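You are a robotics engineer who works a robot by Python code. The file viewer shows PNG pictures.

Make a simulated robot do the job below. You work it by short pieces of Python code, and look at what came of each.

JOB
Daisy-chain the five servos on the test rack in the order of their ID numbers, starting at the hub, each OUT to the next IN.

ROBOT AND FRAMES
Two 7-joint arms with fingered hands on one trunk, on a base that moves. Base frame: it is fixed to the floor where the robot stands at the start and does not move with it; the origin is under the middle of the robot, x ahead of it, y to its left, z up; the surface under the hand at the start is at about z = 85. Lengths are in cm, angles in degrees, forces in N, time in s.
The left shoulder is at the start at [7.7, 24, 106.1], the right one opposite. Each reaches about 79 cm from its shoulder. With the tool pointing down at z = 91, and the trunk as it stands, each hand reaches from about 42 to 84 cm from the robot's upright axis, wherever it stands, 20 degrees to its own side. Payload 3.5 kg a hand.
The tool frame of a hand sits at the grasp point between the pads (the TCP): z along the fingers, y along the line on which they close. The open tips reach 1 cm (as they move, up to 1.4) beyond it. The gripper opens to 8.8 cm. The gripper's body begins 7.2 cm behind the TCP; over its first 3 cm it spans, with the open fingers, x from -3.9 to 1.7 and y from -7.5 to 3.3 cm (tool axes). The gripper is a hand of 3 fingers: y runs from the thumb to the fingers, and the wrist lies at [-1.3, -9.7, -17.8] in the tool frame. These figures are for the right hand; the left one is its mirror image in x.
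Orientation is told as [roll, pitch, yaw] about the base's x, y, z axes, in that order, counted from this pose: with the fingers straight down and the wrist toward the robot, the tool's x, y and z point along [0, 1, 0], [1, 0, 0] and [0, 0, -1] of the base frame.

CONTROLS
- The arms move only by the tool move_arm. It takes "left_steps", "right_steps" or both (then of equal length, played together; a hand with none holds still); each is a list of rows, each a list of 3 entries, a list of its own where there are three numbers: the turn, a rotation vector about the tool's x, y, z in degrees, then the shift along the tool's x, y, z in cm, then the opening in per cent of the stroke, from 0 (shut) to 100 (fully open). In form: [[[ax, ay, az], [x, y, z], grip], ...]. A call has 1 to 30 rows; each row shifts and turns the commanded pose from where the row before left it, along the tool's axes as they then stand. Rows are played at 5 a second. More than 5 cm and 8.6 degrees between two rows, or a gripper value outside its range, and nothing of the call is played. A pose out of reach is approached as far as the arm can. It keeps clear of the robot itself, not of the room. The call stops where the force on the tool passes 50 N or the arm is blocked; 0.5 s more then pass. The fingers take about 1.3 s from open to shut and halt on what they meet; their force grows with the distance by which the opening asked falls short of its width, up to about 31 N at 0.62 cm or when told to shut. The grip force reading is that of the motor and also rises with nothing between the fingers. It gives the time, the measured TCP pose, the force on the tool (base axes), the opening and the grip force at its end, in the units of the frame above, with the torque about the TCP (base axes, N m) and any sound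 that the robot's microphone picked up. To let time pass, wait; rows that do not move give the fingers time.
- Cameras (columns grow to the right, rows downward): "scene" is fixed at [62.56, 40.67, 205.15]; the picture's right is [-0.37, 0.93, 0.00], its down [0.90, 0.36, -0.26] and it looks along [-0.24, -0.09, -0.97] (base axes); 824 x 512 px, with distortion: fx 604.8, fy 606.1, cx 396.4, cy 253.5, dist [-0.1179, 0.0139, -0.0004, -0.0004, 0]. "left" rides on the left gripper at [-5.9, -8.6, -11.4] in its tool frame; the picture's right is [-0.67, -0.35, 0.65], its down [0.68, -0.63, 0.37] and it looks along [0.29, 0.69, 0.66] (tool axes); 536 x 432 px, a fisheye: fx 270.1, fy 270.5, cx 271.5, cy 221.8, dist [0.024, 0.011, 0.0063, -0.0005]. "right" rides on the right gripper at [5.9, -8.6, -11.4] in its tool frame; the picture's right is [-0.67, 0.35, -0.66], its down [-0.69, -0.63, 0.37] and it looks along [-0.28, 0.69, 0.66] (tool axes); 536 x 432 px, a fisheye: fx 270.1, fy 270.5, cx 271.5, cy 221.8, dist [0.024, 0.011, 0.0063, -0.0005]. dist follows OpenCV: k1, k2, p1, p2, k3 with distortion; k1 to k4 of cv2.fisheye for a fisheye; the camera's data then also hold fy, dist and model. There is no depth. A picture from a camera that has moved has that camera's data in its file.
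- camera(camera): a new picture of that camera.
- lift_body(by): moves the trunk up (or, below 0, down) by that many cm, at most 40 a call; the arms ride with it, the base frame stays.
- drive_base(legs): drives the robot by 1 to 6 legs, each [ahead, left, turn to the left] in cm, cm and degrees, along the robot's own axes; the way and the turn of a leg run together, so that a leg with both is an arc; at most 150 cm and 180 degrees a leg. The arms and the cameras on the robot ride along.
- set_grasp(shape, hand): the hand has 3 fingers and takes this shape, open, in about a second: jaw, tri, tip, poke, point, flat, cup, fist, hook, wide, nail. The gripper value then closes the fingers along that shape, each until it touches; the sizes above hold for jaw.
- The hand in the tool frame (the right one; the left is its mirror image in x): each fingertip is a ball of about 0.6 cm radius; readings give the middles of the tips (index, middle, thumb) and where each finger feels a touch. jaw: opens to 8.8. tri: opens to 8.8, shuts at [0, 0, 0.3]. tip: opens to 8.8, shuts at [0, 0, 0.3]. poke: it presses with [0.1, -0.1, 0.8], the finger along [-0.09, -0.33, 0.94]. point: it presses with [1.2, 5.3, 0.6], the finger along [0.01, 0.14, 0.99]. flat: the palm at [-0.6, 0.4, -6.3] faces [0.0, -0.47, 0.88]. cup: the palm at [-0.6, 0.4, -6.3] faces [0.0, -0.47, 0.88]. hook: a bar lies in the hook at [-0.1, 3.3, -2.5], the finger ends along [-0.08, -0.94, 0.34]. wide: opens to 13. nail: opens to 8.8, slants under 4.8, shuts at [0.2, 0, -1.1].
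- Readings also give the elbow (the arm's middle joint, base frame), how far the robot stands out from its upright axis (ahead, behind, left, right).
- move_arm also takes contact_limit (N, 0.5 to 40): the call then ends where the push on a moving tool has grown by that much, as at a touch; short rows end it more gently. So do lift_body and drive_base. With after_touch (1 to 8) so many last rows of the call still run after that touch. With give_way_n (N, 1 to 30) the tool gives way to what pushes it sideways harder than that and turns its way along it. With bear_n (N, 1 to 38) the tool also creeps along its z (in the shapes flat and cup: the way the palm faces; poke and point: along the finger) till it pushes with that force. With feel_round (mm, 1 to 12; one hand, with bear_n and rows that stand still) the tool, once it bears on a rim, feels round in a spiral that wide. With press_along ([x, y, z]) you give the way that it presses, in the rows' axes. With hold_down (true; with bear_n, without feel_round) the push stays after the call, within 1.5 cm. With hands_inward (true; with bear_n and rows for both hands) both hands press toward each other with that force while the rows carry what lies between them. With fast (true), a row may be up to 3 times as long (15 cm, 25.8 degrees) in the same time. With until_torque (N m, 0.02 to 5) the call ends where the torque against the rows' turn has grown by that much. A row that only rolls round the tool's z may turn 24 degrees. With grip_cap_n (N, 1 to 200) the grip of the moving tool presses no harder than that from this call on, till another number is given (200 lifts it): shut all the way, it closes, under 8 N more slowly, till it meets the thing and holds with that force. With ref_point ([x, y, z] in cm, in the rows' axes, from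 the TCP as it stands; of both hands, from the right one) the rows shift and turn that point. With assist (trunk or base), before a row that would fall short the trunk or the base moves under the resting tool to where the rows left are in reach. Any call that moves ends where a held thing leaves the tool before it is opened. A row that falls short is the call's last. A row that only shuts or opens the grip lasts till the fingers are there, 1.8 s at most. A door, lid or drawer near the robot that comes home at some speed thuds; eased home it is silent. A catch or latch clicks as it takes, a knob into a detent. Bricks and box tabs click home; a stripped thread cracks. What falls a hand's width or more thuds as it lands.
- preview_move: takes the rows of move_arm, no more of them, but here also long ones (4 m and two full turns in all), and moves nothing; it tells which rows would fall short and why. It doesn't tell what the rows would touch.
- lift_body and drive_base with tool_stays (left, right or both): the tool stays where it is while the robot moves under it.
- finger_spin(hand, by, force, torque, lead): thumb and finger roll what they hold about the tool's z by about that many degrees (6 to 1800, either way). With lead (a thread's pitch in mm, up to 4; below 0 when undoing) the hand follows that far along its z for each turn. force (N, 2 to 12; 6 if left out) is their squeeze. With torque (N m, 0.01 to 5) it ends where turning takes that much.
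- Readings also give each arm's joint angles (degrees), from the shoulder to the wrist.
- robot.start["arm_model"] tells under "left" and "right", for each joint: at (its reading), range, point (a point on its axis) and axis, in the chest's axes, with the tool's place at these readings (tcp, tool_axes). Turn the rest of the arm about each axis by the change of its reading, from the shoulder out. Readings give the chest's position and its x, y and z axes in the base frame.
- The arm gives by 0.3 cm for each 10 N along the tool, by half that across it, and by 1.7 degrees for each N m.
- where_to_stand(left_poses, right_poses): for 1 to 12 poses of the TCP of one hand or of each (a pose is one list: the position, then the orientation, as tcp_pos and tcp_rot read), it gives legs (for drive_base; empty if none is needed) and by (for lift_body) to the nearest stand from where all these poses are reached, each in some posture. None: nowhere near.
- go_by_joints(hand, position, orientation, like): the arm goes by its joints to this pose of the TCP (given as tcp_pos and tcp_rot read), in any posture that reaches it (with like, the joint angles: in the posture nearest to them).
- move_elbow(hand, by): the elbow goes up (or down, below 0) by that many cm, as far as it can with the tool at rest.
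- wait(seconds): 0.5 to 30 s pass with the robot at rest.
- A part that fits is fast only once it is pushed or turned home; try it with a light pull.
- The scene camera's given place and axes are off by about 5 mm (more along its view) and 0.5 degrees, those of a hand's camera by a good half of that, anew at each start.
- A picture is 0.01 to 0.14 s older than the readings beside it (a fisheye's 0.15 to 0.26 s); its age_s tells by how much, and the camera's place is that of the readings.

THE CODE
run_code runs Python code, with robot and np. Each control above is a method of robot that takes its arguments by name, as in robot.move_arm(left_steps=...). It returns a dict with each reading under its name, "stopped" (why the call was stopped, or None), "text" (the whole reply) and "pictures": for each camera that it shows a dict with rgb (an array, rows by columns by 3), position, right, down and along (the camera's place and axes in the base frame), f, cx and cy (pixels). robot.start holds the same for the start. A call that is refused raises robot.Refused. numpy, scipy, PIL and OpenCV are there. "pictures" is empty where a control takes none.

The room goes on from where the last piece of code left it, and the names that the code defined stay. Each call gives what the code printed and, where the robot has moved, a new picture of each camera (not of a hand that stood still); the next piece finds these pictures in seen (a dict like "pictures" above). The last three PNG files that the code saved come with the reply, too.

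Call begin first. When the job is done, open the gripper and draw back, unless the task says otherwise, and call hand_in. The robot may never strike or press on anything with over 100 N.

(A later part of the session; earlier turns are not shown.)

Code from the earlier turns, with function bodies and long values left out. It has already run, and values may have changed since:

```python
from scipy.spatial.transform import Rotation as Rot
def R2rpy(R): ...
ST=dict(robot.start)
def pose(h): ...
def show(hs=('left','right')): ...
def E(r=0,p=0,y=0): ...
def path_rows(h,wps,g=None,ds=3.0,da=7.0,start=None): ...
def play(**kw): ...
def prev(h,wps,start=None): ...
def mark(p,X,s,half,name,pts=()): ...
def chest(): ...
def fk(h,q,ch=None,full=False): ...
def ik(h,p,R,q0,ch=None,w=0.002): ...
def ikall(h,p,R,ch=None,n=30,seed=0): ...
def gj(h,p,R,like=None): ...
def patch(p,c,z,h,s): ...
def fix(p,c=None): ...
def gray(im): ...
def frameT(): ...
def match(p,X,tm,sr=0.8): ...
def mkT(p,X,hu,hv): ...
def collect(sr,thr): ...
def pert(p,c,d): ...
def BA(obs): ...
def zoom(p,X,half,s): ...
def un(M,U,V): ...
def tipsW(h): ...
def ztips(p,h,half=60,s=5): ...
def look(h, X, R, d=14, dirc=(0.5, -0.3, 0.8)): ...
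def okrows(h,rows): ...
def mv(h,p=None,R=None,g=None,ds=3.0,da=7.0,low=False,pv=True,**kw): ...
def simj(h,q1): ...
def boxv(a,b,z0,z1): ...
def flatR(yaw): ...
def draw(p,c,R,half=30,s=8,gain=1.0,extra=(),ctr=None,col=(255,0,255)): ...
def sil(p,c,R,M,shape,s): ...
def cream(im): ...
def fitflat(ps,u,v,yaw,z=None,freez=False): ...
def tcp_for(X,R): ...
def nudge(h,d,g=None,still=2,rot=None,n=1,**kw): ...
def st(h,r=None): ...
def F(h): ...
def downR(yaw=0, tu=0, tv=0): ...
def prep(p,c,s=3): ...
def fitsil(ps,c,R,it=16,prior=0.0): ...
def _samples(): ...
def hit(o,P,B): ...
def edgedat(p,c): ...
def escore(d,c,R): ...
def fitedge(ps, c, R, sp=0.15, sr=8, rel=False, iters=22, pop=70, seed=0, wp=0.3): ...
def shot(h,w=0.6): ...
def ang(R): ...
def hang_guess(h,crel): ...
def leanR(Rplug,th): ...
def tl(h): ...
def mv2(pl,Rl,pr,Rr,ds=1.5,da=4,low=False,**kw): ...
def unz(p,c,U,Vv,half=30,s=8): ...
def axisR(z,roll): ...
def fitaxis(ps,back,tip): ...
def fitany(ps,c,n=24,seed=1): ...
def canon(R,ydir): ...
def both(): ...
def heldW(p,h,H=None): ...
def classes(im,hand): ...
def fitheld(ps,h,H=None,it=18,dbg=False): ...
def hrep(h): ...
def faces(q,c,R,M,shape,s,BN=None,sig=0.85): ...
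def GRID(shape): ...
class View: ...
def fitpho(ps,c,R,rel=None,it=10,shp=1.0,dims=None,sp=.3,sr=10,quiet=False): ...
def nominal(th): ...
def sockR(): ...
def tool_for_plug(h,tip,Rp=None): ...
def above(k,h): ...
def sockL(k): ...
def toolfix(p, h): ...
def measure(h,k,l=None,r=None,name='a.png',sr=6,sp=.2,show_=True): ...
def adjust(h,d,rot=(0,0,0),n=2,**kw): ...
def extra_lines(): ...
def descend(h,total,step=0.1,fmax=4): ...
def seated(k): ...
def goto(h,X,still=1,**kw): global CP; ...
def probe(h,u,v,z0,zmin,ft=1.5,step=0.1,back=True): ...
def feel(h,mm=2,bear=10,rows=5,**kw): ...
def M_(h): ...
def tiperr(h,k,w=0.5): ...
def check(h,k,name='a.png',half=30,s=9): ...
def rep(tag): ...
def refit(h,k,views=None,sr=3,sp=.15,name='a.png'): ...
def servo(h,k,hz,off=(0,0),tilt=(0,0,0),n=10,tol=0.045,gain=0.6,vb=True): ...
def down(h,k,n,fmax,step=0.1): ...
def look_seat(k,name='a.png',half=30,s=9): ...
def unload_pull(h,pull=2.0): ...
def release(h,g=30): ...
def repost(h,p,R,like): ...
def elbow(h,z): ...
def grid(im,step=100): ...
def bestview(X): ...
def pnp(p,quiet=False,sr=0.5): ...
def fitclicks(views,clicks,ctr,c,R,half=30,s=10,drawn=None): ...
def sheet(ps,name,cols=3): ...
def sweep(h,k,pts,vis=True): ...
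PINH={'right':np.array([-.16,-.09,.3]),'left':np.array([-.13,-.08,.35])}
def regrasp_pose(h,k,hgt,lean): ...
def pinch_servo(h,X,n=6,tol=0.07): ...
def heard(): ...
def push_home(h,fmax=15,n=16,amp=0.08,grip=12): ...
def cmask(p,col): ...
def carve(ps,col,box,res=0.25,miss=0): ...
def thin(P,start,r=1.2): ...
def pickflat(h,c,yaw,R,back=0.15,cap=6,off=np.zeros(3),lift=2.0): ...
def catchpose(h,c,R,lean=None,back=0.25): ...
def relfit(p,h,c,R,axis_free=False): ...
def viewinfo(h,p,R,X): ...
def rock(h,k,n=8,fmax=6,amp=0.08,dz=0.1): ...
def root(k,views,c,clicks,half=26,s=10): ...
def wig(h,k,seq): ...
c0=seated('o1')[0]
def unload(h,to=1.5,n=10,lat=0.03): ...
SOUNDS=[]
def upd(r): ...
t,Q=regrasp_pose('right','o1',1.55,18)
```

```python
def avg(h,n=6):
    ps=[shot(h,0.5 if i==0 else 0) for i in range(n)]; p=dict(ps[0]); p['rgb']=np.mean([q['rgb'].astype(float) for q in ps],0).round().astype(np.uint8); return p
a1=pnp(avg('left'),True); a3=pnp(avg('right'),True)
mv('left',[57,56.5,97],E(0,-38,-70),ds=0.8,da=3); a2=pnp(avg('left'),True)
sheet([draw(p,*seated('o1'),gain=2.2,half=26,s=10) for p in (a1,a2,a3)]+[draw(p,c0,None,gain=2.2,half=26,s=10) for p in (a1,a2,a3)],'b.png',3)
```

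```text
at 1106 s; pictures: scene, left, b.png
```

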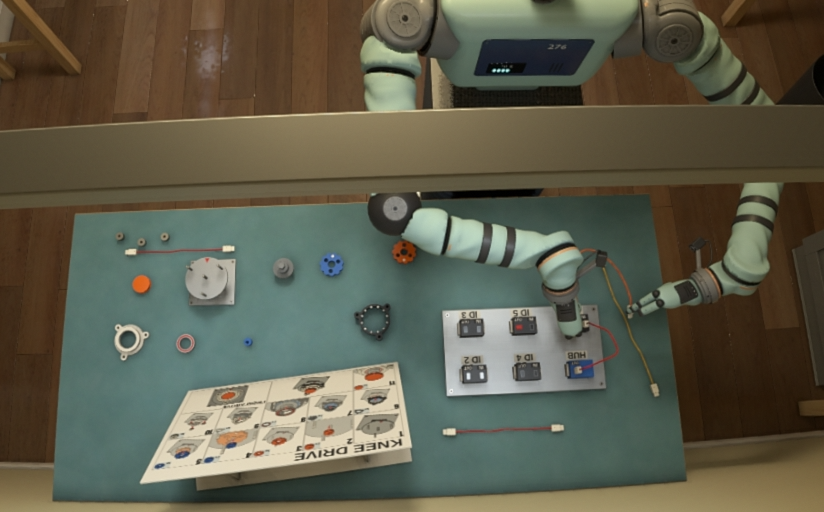

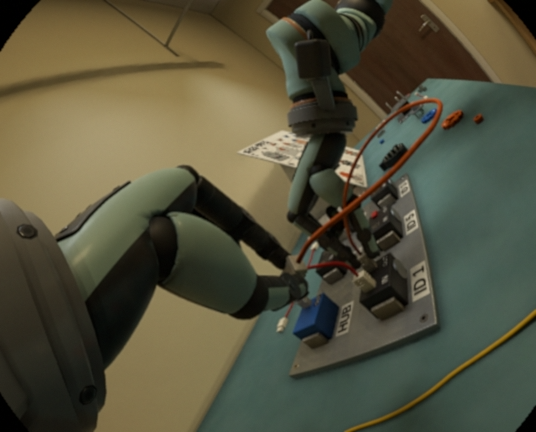

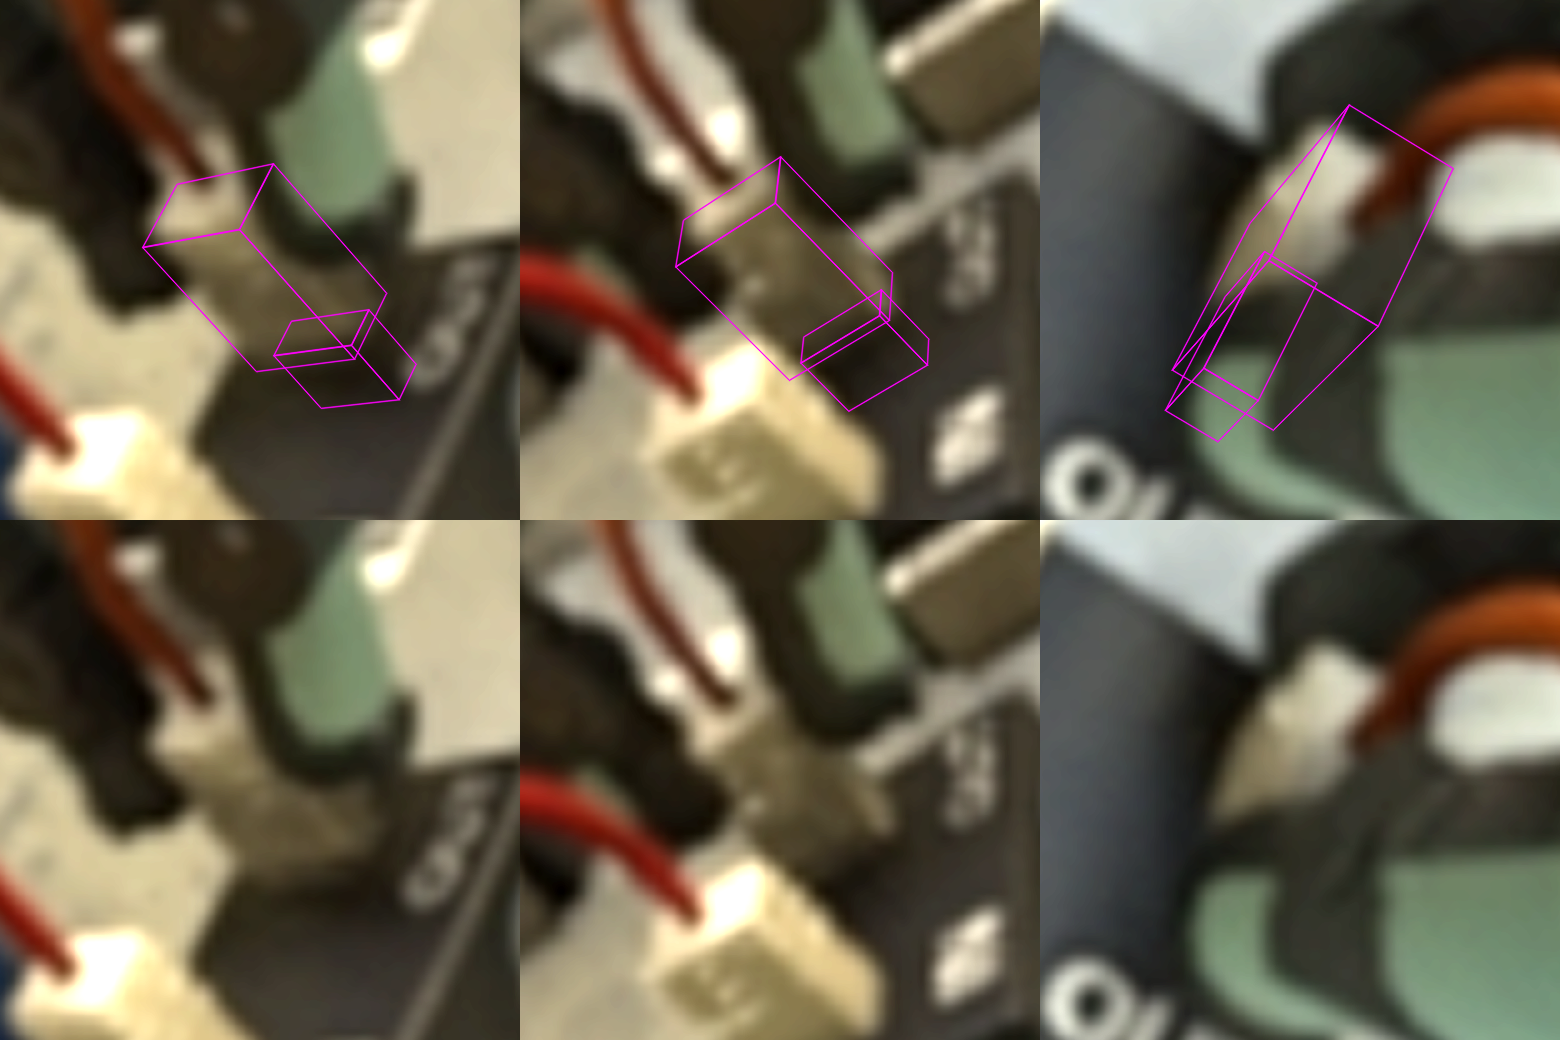

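```python
def push2(h,k,grip=16,fmax=20,n=16,dz=0.13,amp=0.0,hmin=0.85,vb=True):
    nudge(h,[0,0,0],still=2,grip_cap_n=grip); sg=1; n0=len(SOUNDS)
    for i in range(n):
        f=F(h); lat=np.clip(f[:2]*0.03,-.07,.07)
        r=nudge(h,[lat[0]+sg*amp*(1 if i==0 else 2),lat[1],-dz],still=3); sg=-sg; f=F(h); t,Q=pose(h); hp=(t+Q@PINH[h])-above(k,0)
        print(i,'pinch',hp,'F',f,'open',ST[h+'_opening'],[s for s in extra_lines() if s.startswith(h)])
        if len(SOUNDS)>n0 or f[2]>fmax or r['stopped'] or hp[2]<hmin: break
    return len(SOUNDS)>n0
print(push2('right','o1')); st('right')
lq,rq=look_seat('o1','b.png',half=26,s=10)
```

```text
0 pinch [0.07 0.04 1.63] F [-1.01  0.49  3.89] open 0.0 []
1 pinch [ 0.11 -0.12  1.56] F [-0.46  0.4   6.38] open 0.0 []
2 pinch [0.04 0.05 1.6 ] F [-0.16  0.64  8.19] open 0.0 []
3 pinch [-0.02 -0.15  1.34] F [0.39 1.04 8.91] open 0.0 []
4 pinch [ 0.1  -0.01  1.44] F [-0.42  0.27  8.8 ] open 0.0 []
5 pinch [ 0.12 -0.01  1.41] F [ 0.29  0.2  10.22] open 0.0 []
6 pinch [0.17 0.02 1.13] F [ 0.17  0.22 12.01] open 0.0 []
7 pinch [0.25 0.   0.99] F [ 1.43  0.23 13.77] open 0.0 []
8 pinch [ 0.18 -0.11  1.02] F [ 0.69  0.26 15.55] open 0.0 []
9 pinch [0.1  0.06 0.98] F [-0.15 -1.09 16.25] open 0.0 []
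10 pinch [0.18 0.03 0.8 ] F [ 0.15 -0.31 17.23] open 0.0 []
False
[58.74 46.88 89.75] [18.4 -0.2  0.6] F [ 0.15 -0.31 17.23] open 0.0 g 16.6 tips [ 0.04  0.53  0.39 -0.06 -1.23  0.43] ['left_touch: [[0.05, 0.52, 0.41], -, [0.0, -0.68, 0.32]]', 'right_touch: [[0.12, 0.35, 0.32], -, [-0.01, -0.86, 0.35]]']
at 1117 s; pictures: scene, right, b.png
```

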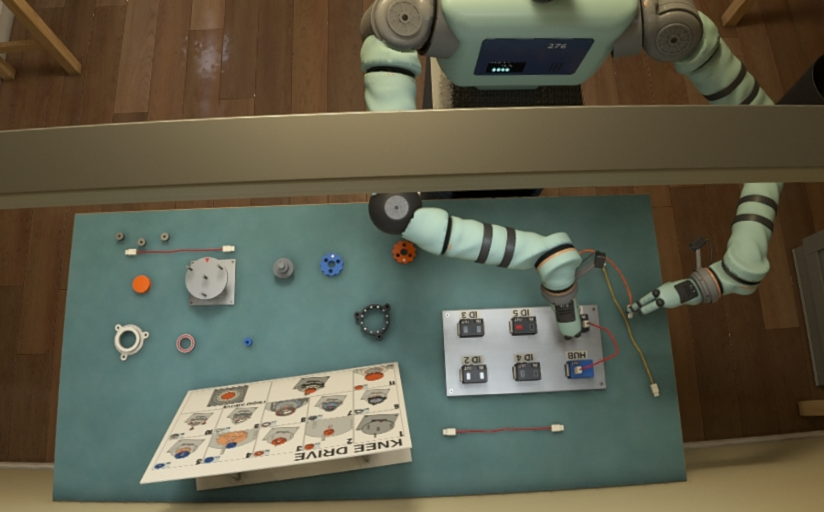

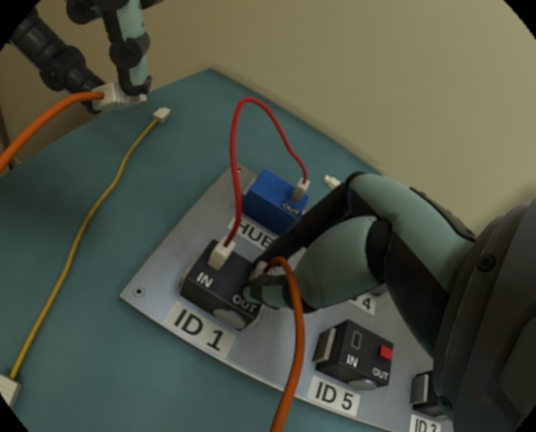

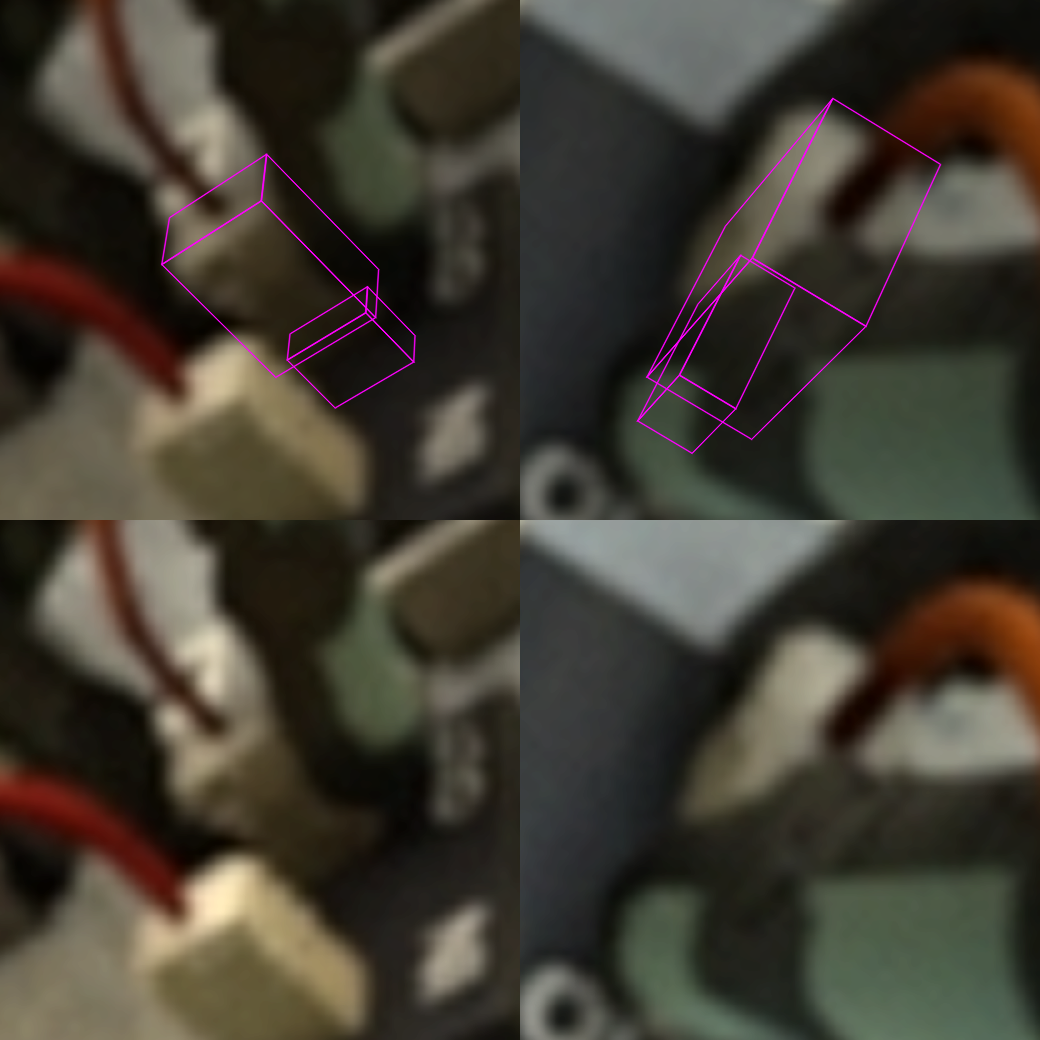

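```python
nudge('right',[0,0,0.3],still=2); unload('right',1.0); 
lq,rq=look_seat('o1','a.png',half=26,s=10)
for i in range(8):
    f=F('right'); l=np.clip(f[:2]*0.03,-.06,.06)
    nudge('right',[l[0],l[1],0.06],still=4); print(pose('right')[0],F('right'))
    if F('right')[2]<-2.6: break
lq,rq=look_seat('o1','b.png',half=26,s=10); print(SOUNDS)
```

```text
[-0.25 -0.03  7.36]; [0.83 0.51 4.66]; [-0.16  0.52  2.49]; [0.33 0.53 2.63]; [-0.67 -1.01  1.91]; [-0.56 -0.69  0.46]; 
[58.67 46.83 90.05] [-0.38 -0.61 -0.19]
[58.77 46.8  90.12] [-1.05 -0.31  0.  ]
[58.71 46.84 90.08] [ 1.13  0.85 -0.07]
[58.71 46.84 90.08] [1.41 0.96 0.13]
[58.66 46.89 90.21] [-0.69 -0.04 -0.26]
[58.71 46.89 90.26] [ 0.28  0.39 -1.67]
[58.68 46.69 90.38] [-0.05  0.64 -2.18]
[58.69 46.92 90.47] [-1.22 -0.09 -2.25]
[]
at 1134 s; pictures: scene, right, a.png, b.png
```

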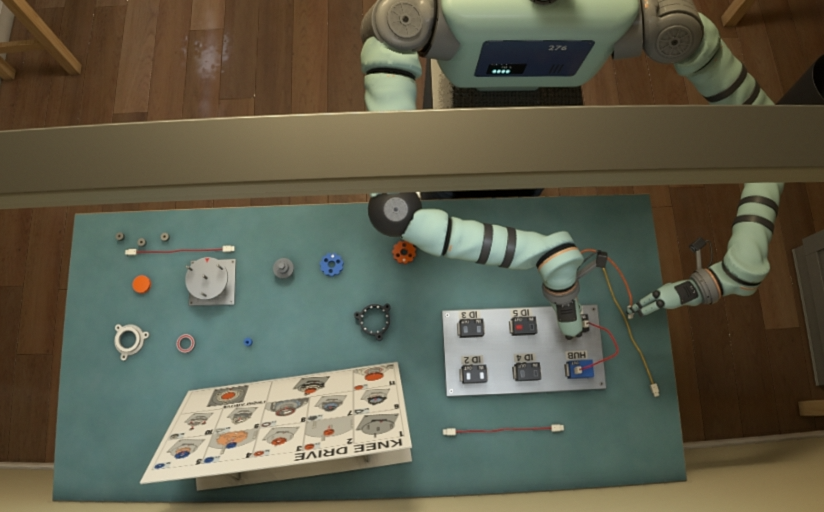

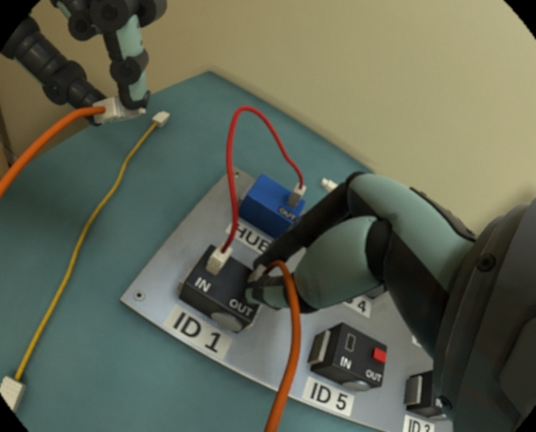

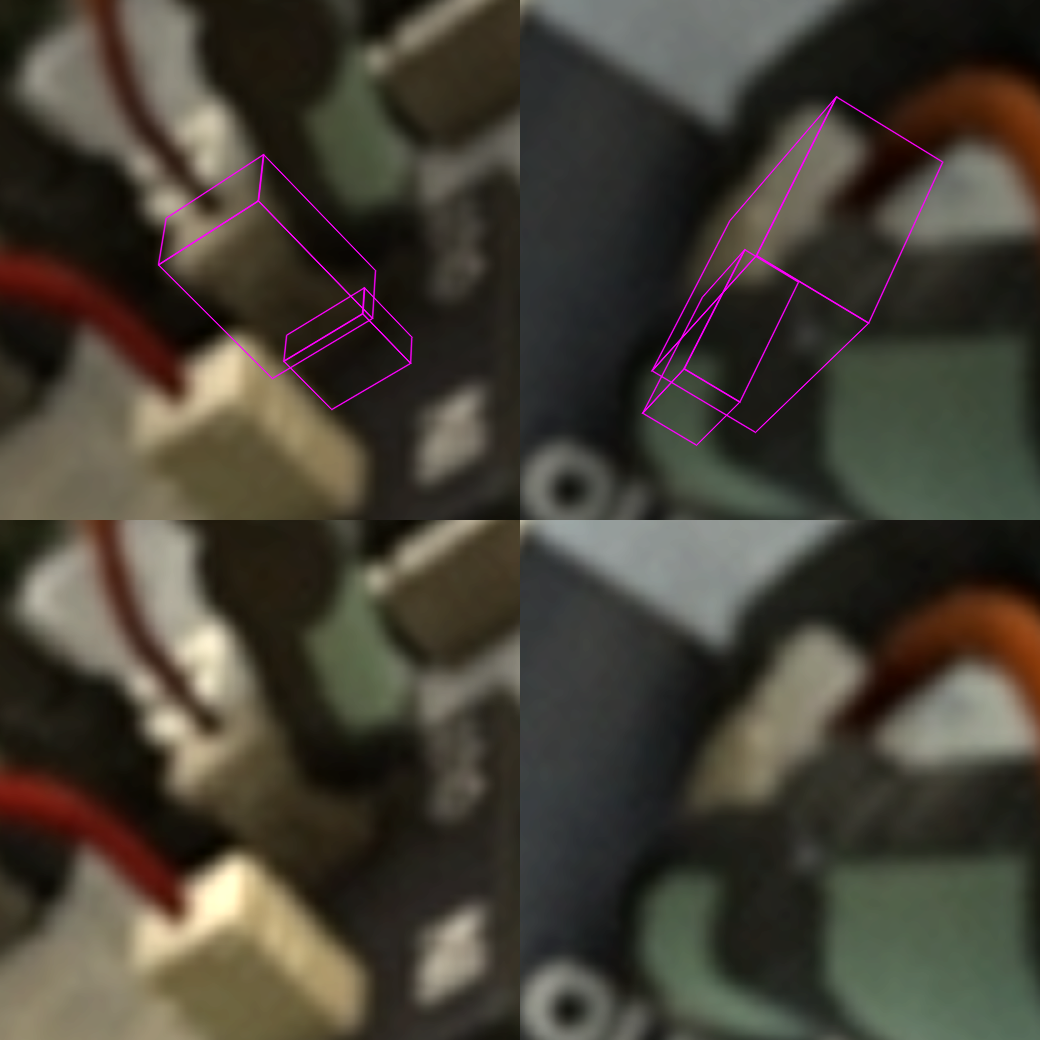

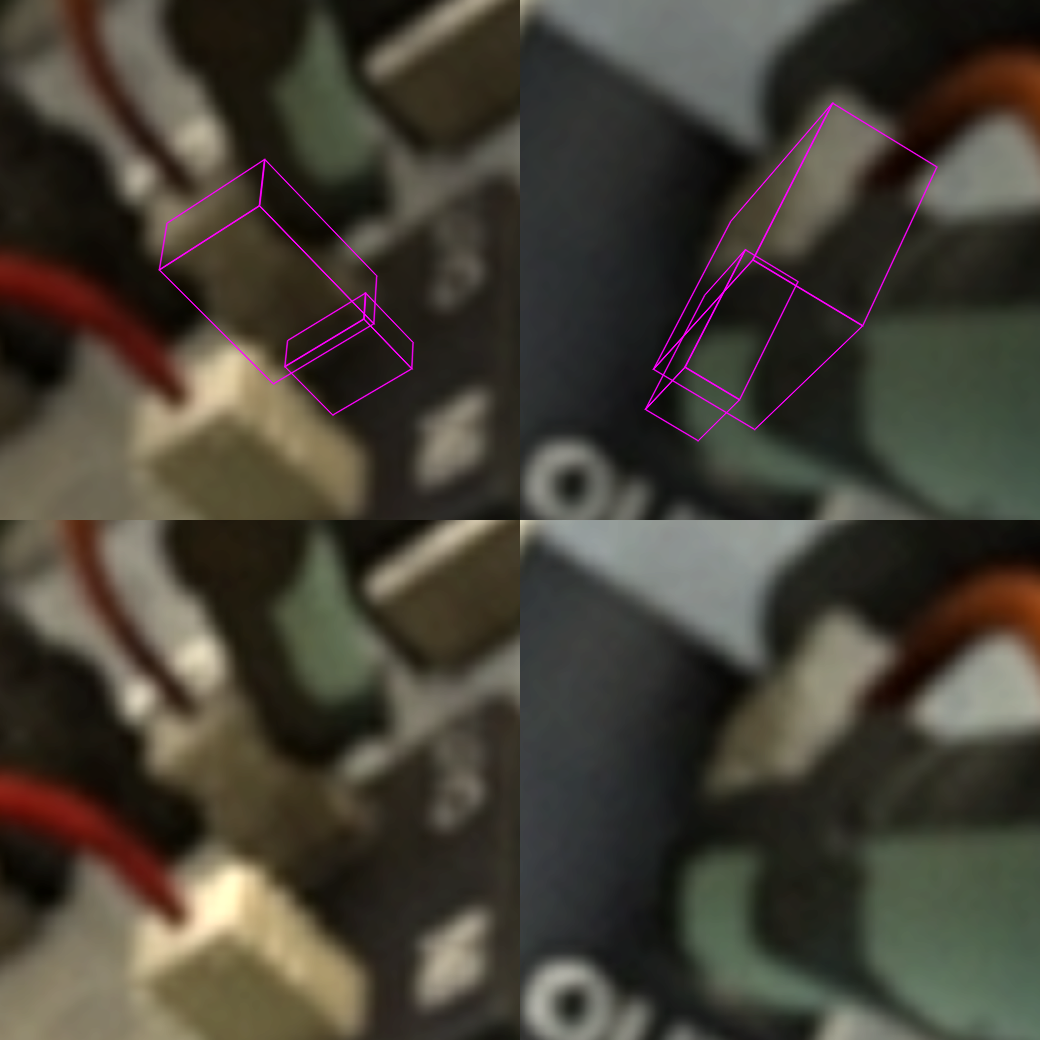

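```python
def twist(h,k,rot,d=(0,0,0),still=3):
    t,Q=pose(h); X=above(k,1.0); Rr=Rot.from_rotvec(np.radians(rot)).as_matrix()
    return nudge(h,X+Rr@(t-X)-t+np.array(d,float),rot=rot,n=1,still=still)
print(push2('right','o1',grip=15,fmax=10.5,hmin=0.8))
ims=[]
for a in (3,3,-3,-3,-3,-3,3,3):
    if SOUNDS: break
    twist('right','o1',(0,0,a),(0,0,-0.04 if F('right')[2]<10 else 0)); print(a,R2rpy(pose('right')[1]),pose('right')[0],F('right'),M_('right'),tl('right'))
    ims.append(draw(pnp(shot('right',0),True),*seated('o1'),gain=1.8,half=18,s=10,ctr=above('o1',1.5)))
if ims: sheet(ims,'b.png',4)
```

```text
0 pinch [0.03 0.06 1.52] F [ 0.13 -0.22 -0.17] open 0.0 []
1 pinch [0.09 0.01 1.5 ] F [-0.2   0.76  0.12] open 0.0 []
2 pinch [0.11 0.01 1.47] F [-0.6  0.5  3.6] open 0.0 []
3 pinch [0.11 0.04 1.38] F [0.54 0.86 7.32] open 0.0 []
4 pinch [0.07 0.04 1.33] F [-0.49  0.66  8.4 ] open 0.0 []
5 pinch [0.2  0.   1.08] F [-1.33 -0.57  7.96] open 0.0 []
6 pinch [0.16 0.03 1.03] F [ 0.71 -0.2   8.35] open 0.0 []
7 pinch [0.19 0.06 0.99] F [-0.17 -1.14  9.98] open 0.0 []
8 pinch [0.14 0.02 0.95] F [ 1.28 -0.15 12.42] open 0.0 []
False
3 [18.5 -0.3  3.4] [58.7  46.85 89.9 ] [ 1.39  0.05 10.95] [ 0.03  0.02 -0.06] [array([[59.28, 47.15, 89.62],
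       [57.57, 46.93, 89.51]])]
3 [18.6 -0.3  6.4] [58.69 46.82 89.89] [ 1.99  0.32 10.04] [ 0.03  0.03 -0.05] [array([[59.26, 47.15, 89.61],
       [57.56, 46.84, 89.5 ]])]
-3 [18.2 -0.5  3.8] [58.68 46.84 89.88] [ 1.99 -0.04 10.94] [ 0.02  0.05 -0.02] [array([[59.26, 47.14, 89.6 ],
       [57.55, 46.91, 89.49]])]
-3 [18.4 -0.1  0.6] [58.67 46.83 89.88] [ 1.36  0.31 10.39] [-0.02 -0.02 -0.01] [array([[59.27, 47.09, 89.6 ],
       [57.51, 46.87, 89.43]])]
-3 [18.3 -0.3 -2.4] [58.61 46.91 89.91] [ 1.41  0.53 10.44] [ 0.01  0.01 -0.01] [array([[59.22, 47.14, 89.63],
       [57.46, 47.01, 89.46]])]
-3 [18.1 -0.4 -5.5] [58.63 46.94 89.92] [-0.41 -0.36 10.65] [0.05 0.04 0.01] [array([[59.25, 47.15, 89.64],
       [57.46, 46.99, 89.52]])]
3 [18.2 -0.4 -2.5] [58.63 46.94 89.91] [ 0.22 -0.52 10.04] [ 0.04  0.04 -0.02] [array([[59.24, 47.18, 89.63],
       [57.41, 47.05, 89.53]])]
3 [18.3 -0.1  0.6] [58.65 46.92 89.89] [-0.02 -0.36 10.33] [ 0.03  0.07 -0.04] [array([[59.25, 47.19, 89.61],
       [57.43, 46.96, 89.51]])]
at 1151 s; pictures: scene, right, b.png
```

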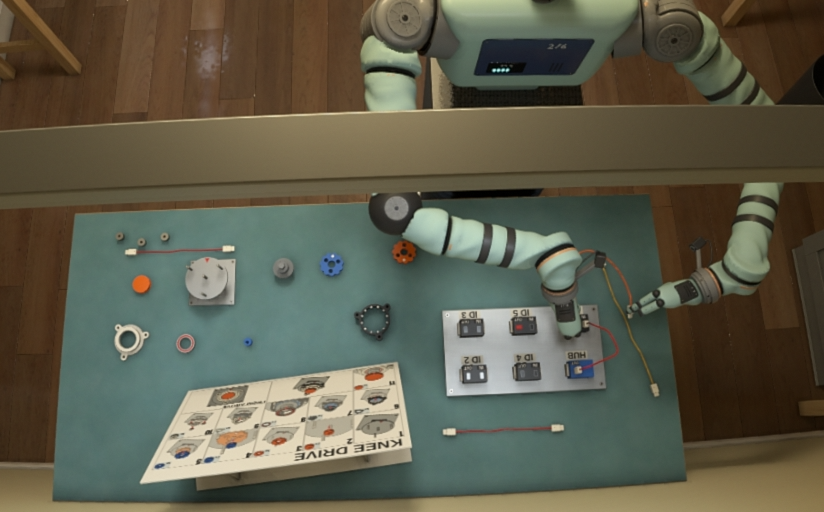

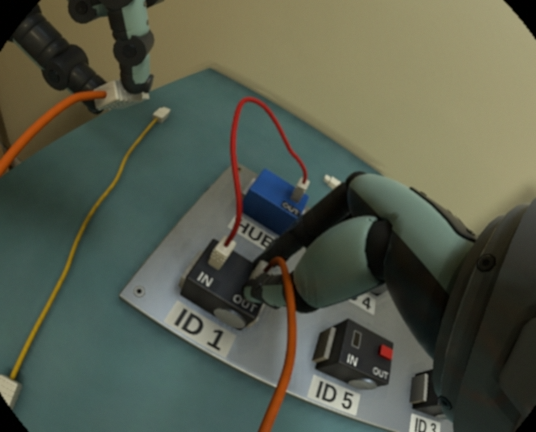

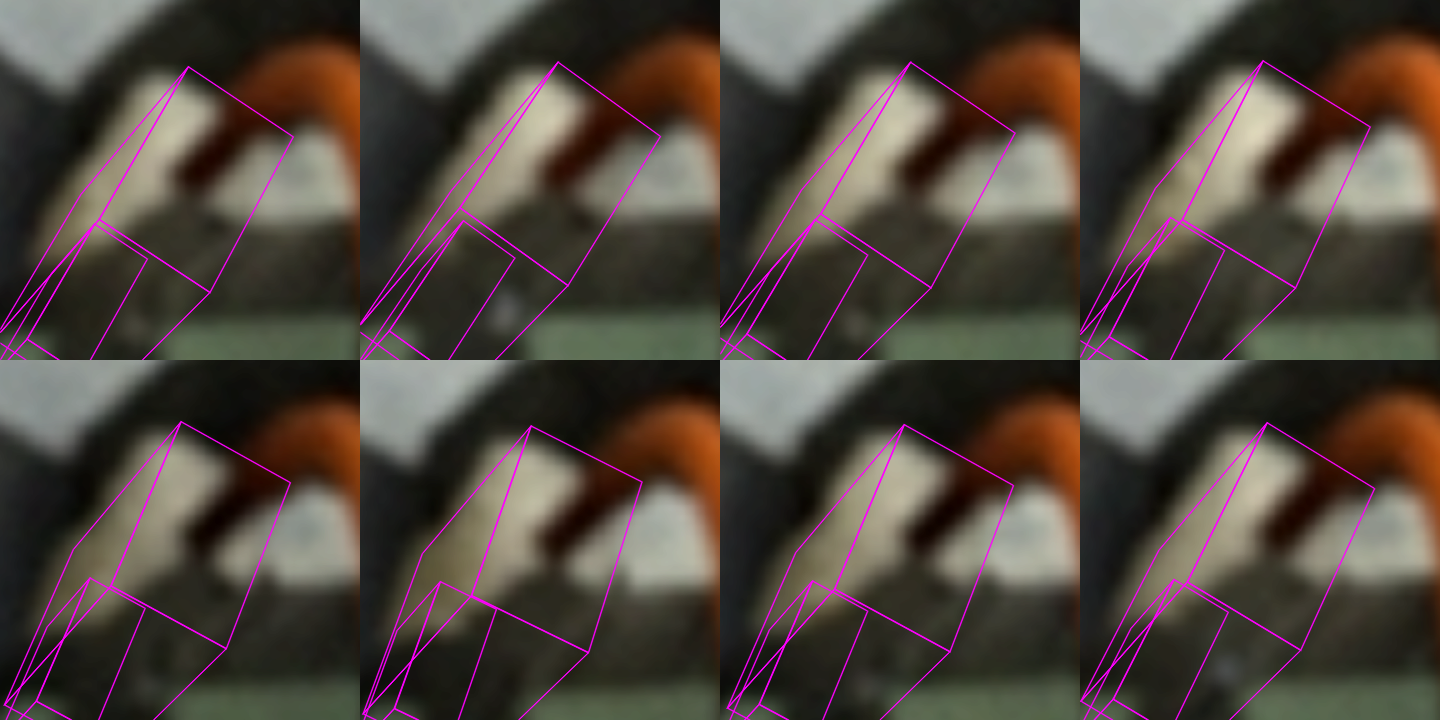

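```python
nudge('right',[0,0,0.2],still=2); unload('right',1.0); ims=[]
for i in range(14):
    f=F('right'); l=np.clip(f[:2]*0.03,-.06,.06)
    nudge('right',[l[0],l[1],0.07],still=4); print(pose('right')[0],F('right'))
    if i%2==1: ims.append(draw(pnp(shot('left',0),True),*seated('o1'),gain=1.8,half=20,s=9))
    if F('right')[2]<-4.2 or pose('right')[0][2]>90.72: break
ims.append(draw(pnp(shot('left',0),True),*seated('o1'),gain=1.8,half=20,s=9)); sheet(ims,'b.png',4); print(SOUNDS)
```

```text
[-0.75  0.26  4.26]; [0.99 0.54 2.69]; [ 0.24 -0.91  0.41]; 
[58.68 46.86 89.96] [-0.13 -0.65  1.15]
[58.68 46.84 89.99] [-0.56 -0.33  0.01]
[58.66 46.85 90.01] [ 1.13 -0.22  0.01]
[58.61 46.98 90.05] [-0.41 -0.59 -0.15]
[58.6  46.88 90.26] [ 0.23  0.43 -1.58]
[58.6  46.87 90.3 ] [ 0.92  1.11 -1.72]
[58.61 46.95 90.26] [-0.36 -0.03 -2.31]
[58.61 46.95 90.28] [-0.18  0.17 -1.25]
[58.58 46.93 90.41] [ 0.73 -0.15 -1.96]
[58.63 46.91 90.51] [ 0.03 -0.37 -0.16]
*** ['heard: pop']
[58.66 46.89 90.67] [-0.17  0.37  0.25]
[58.65 46.88 90.66] [-0.69  0.29  1.35]
[58.71 46.86 90.68] [-0.7   0.11  0.08]
[58.71 46.82 90.79] [-0.35 -0.1   0.07]
[(1169.4, ['heard: pop'])]
at 1173 s; pictures: scene, right, b.png
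```

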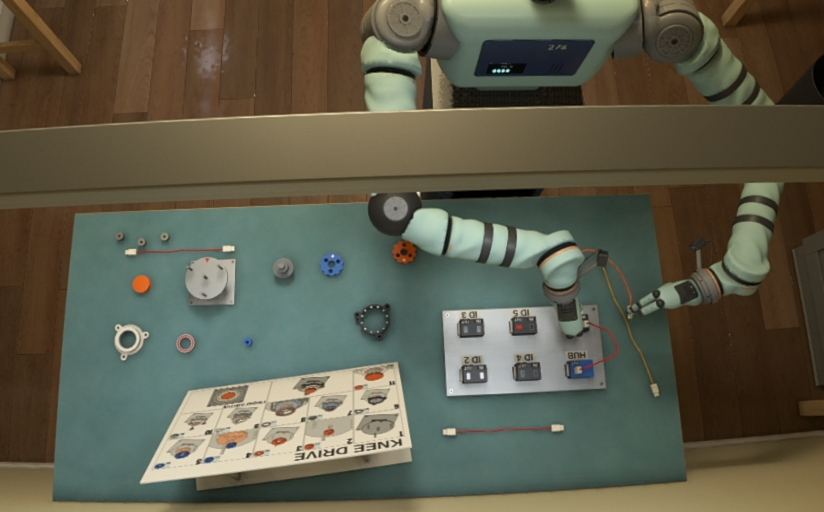

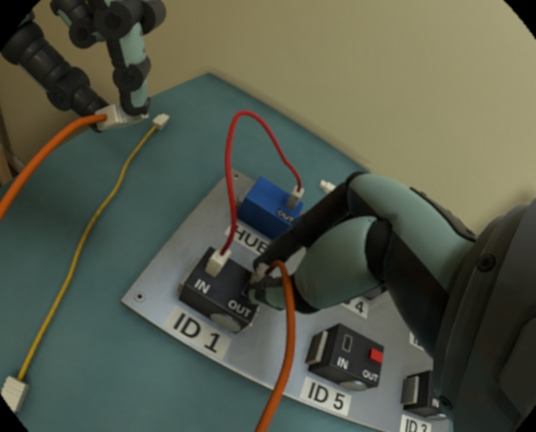

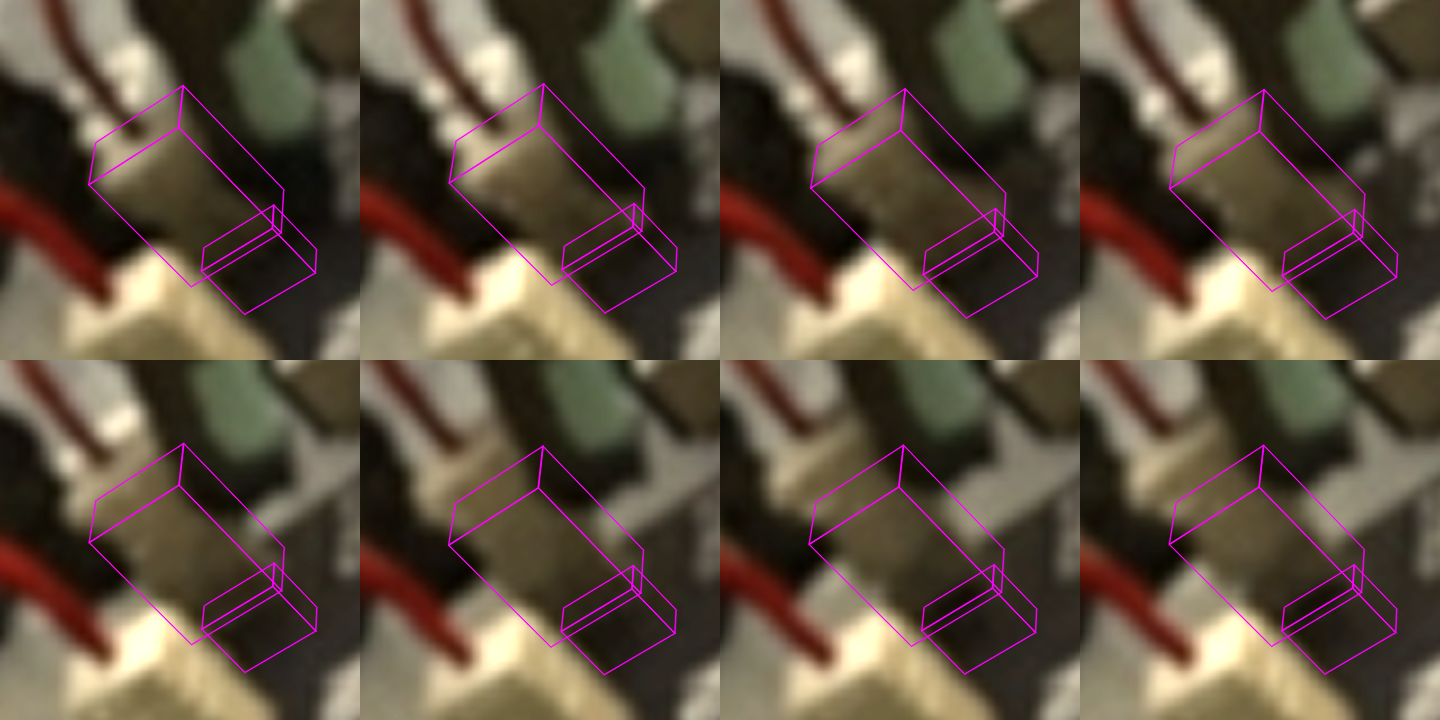

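```python
def seat(h,k,grip=13,fmax=12,n=20,dz=0.12,amp=0.04,hmin=0.75):
    nudge(h,[0,0,0],still=1,grip_cap_n=grip); sg=1; n0=len(SOUNDS)
    for i in range(n):
        f=F(h); lat=np.clip(f[:2]*[0.03,0.015],-.06,.06)
        r=nudge(h,[lat[0]+sg*amp*(1 if i==0 else 2),lat[1],-dz],still=3); sg=-sg; f=F(h); t,Q=pose(h); hp=(t+Q@PINH[h])-above(k,0)
        print(i,'pinch',hp,'F',f,'open',ST[h+'_opening'])
        if f[2]>fmax or r['stopped'] or hp[2]<hmin: break
    return len(SOUNDS)>n0
print(seat('right','o1'))
lq,rq=look_seat('o1','b.png',half=26,s=10)
```

```text
0 pinch [0.02 0.01 1.81] F [-0.14 -0.44  0.45] open 0.0
1 pinch [0.14 0.04 1.73] F [0.94 0.44 1.87] open 0.0
2 pinch [0.1  0.06 1.69] F [-0.37  0.25  5.37] open 0.0
3 pinch [0.09 0.1  1.63] F [1.03 0.55 8.41] open 0.0
4 pinch [0.08 0.09 1.69] F [-0.6   0.12  8.76] open 0.0
5 pinch [0.02 0.1  1.54] F [-0.17  1.29 12.03] open 0.0
False
at 1179 s; pictures: scene, b.png
```

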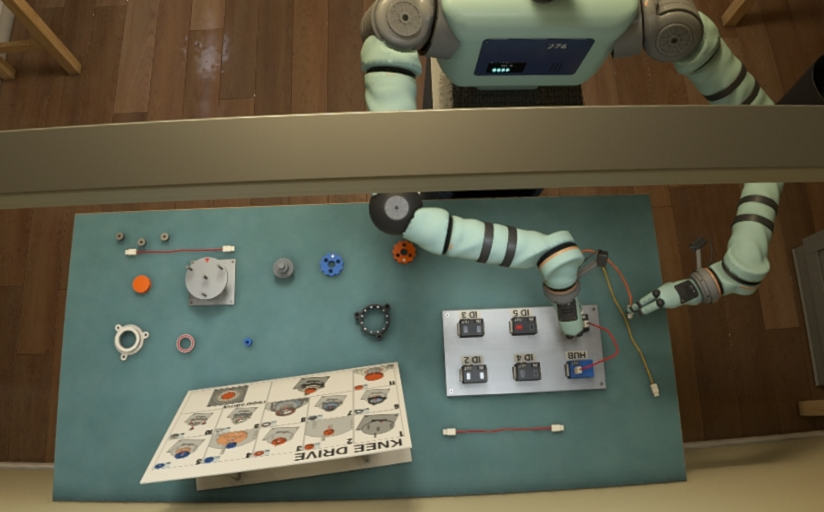

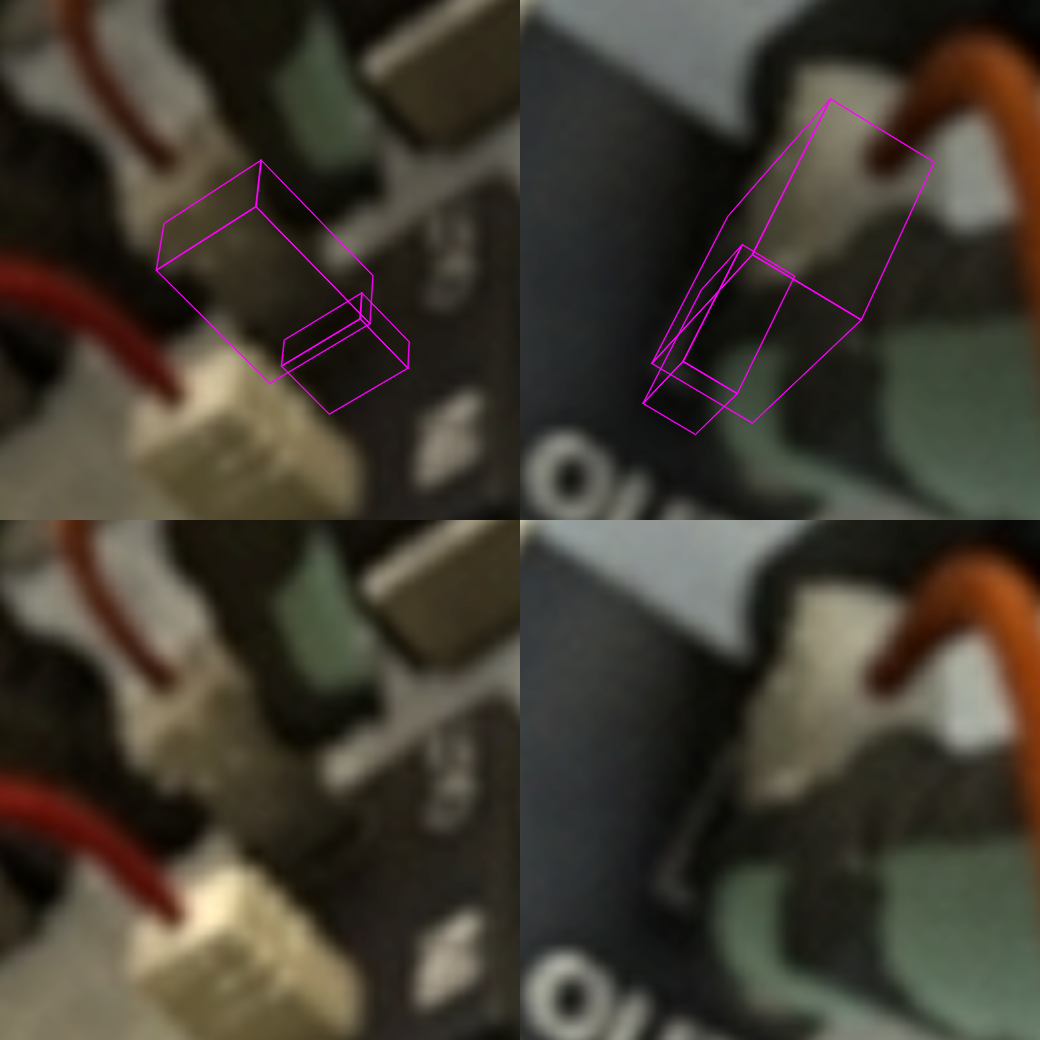

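```python
nudge('right',[0,0,0.15],still=2,grip_cap_n=8); unload('right',4.0); ims=[]
for a in (0,-4,-4,-4):
    if a: twist('right','o1',(0,0,a))
    print(a,R2rpy(pose('right')[1]),pose('right')[0],F('right')); st('right')
    ims.append(draw(pnp(shot('right',0.5),True),above('o1',1.35),sockR(),gain=1.8,half=18,s=11,ctr=above('o1',1.9)))
sheet(ims,'b.png',4)
```

```text
[0.69 0.86 7.05]; [-0.09 -0.06  3.11]; 
0 [18.3  0.   0.5] [58.56 47.   90.67] [-0.09 -0.06  3.11]
[58.56 47.   90.67] [18.3  0.   0.5] F [-0.09 -0.06  3.11] open 0.0 g 7.8 tips [ 0.25  0.44  0.39 -0.61 -1.41  0.33] ['left_touch: [[-0.07, 0.48, 0.39], -, [-0.05, -0.66, 0.25]]', 'right_touch: [[0.02, 0.09, 0.4], -, [-0.35, -1.05, 0.4]]']
-4 [18.  -0.4 -3.5] [58.52 46.99 90.68] [ 0.26 -0.1   2.39]
[58.52 46.99 90.68] [18.  -0.4 -3.5] F [ 0.26 -0.1   2.39] open 0.0 g 7.8 tips [ 0.25  0.44  0.39 -0.61 -1.41  0.33] ['left_touch: [[-0.1, 0.54, 0.38], -, [-0.02, -0.74, 0.3]]', 'right_touch: [[-0.04, 0.09, 0.36], -, [-0.47, -0.93, 0.35]]']
-4 [18.  -0.2 -7.6] [58.57 46.94 90.68] [ 0.28 -0.03  2.19]
[58.57 46.94 90.68] [18.  -0.2 -7.6] F [ 0.28 -0.03  2.19] open 0.0 g 7.8 tips [ 0.25  0.44  0.39 -0.69 -1.39  0.4 ] ['left_touch: [[-0.07, 0.57, 0.42], -, [-0.02, -0.75, 0.34]]', 'right_touch: [[0.03, 0.1, 0.39], -, [-0.48, -0.94, 0.45]]']
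-4 [ 18.   -0.2 -11. ] [58.59 46.94 90.68] [-0.1   0.22  1.82]
[58.59 46.94 90.68] [ 18.   -0.2 -11. ] F [-0.1   0.22  1.82] open 0.0 g 7.2 tips [ 0.23  0.32  0.4  -0.69 -1.39  0.4 ] ['left_touch: [[-0.11, 0.55, 0.46], -, [-0.01, -0.67, 0.26]]', 'right_touch: [[-0.03, 0.1, 0.46], -, [-0.48, -0.98, 0.41]]']
at 1187 s; pictures: scene, right, b.png
```

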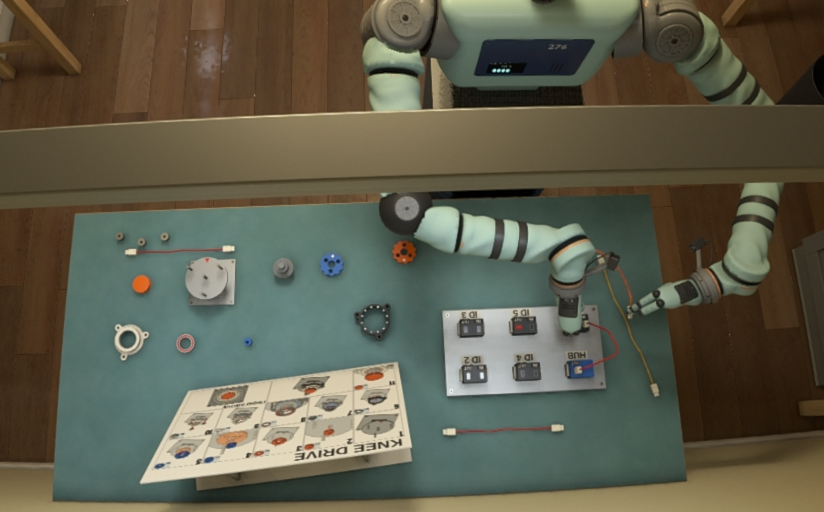

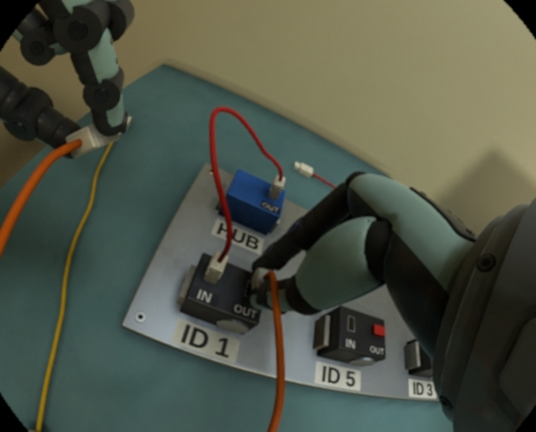

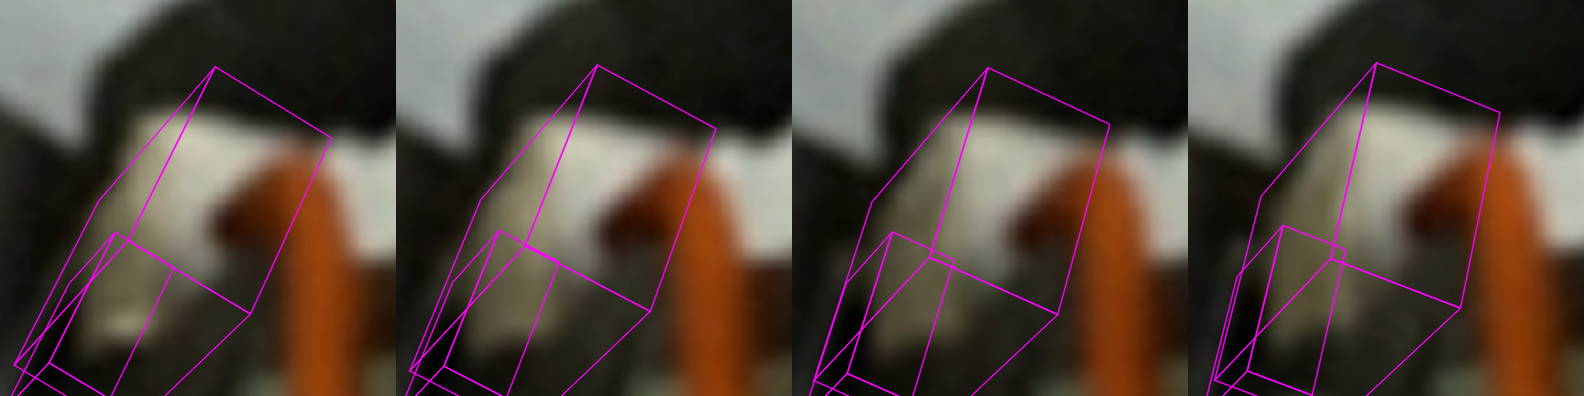

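```python
ims=[]; ims2=[]
for a in (-4,-4,-4):
    twist('right','o1',(0,0,a),(0.08,0,-0.03))
    print(a,R2rpy(pose('right')[1])); st('right')
    ims.append(draw(pnp(shot('right',0.5),True),above('o1',1.35),sockR(),gain=1.8,half=18,s=11,ctr=above('o1',1.9)))
    ims2.append(draw(pnp(shot('left',0),True),above('o1',1.35),sockR(),gain=1.8,half=18,s=11))
sheet(ims+ims2,'b.png',3); print(show())
```

```text
-4 [ 18.    0.  -15.1]
[58.62 46.99 90.65] [ 18.    0.  -15.1] F [-0.09  0.08  2.67] open 0.0 g 8.1 tips [ 0.19  0.31  0.36 -0.69 -1.39  0.4 ] ['left_touch: [[-0.11, 0.56, 0.37], -, [-0.08, -0.67, 0.31]]', 'right_touch: [[0.04, 0.11, 0.39], -, [-0.46, -0.95, 0.43]]']
-4 [ 18.    0.1 -19.1]
[58.79 46.83 90.71] [ 18.    0.1 -19.1] F [ 0.11 -0.04  1.92] open 0.0 g 7.6 tips [ 0.19  0.31  0.36 -0.69 -1.39  0.4 ] ['left_touch: [[-0.11, 0.52, 0.39], -, [-0.01, -0.75, 0.29]]', 'right_touch: [[0.02, 0.15, 0.44], -, [-0.54, -1.04, 0.36]]']
-4 [ 18.   -0.4 -23.1]
[58.93 46.96 90.66] [ 18.   -0.4 -23.1] F [-0.4   0.28  3.15] open 0.0 g 7.9 tips [ 0.19  0.31  0.36 -0.69 -1.39  0.4 ] ['left_touch: [[-0.08, 0.55, 0.35], -, [0.04, -0.76, 0.35]]', 'right_touch: [[0.0, 0.12, 0.44], -, [-0.48, -1.0, 0.36]]']
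left [57.14 56.49 97.19] [ -0.2 -37.9 -69.9] F [-0.8  -0.09  1.  ] open 0.41 g 2.7 J [32.6, 58.1, -27.5, 92.1, 144.8, -55.4, -57.4]
right [58.93 46.98 90.67] [ 18.   -0.4 -23.1] F [-0.33  0.25  4.1 ] open 0.0 g 7.8 J [75.9, 12.1, -73.3, 80.4, 59.5, -99.6, 145.3]
stopped None base [ 6.38 36.66] 23.7 clock 1191.4
None
at 1192 s; pictures: scene, right, b.png
```

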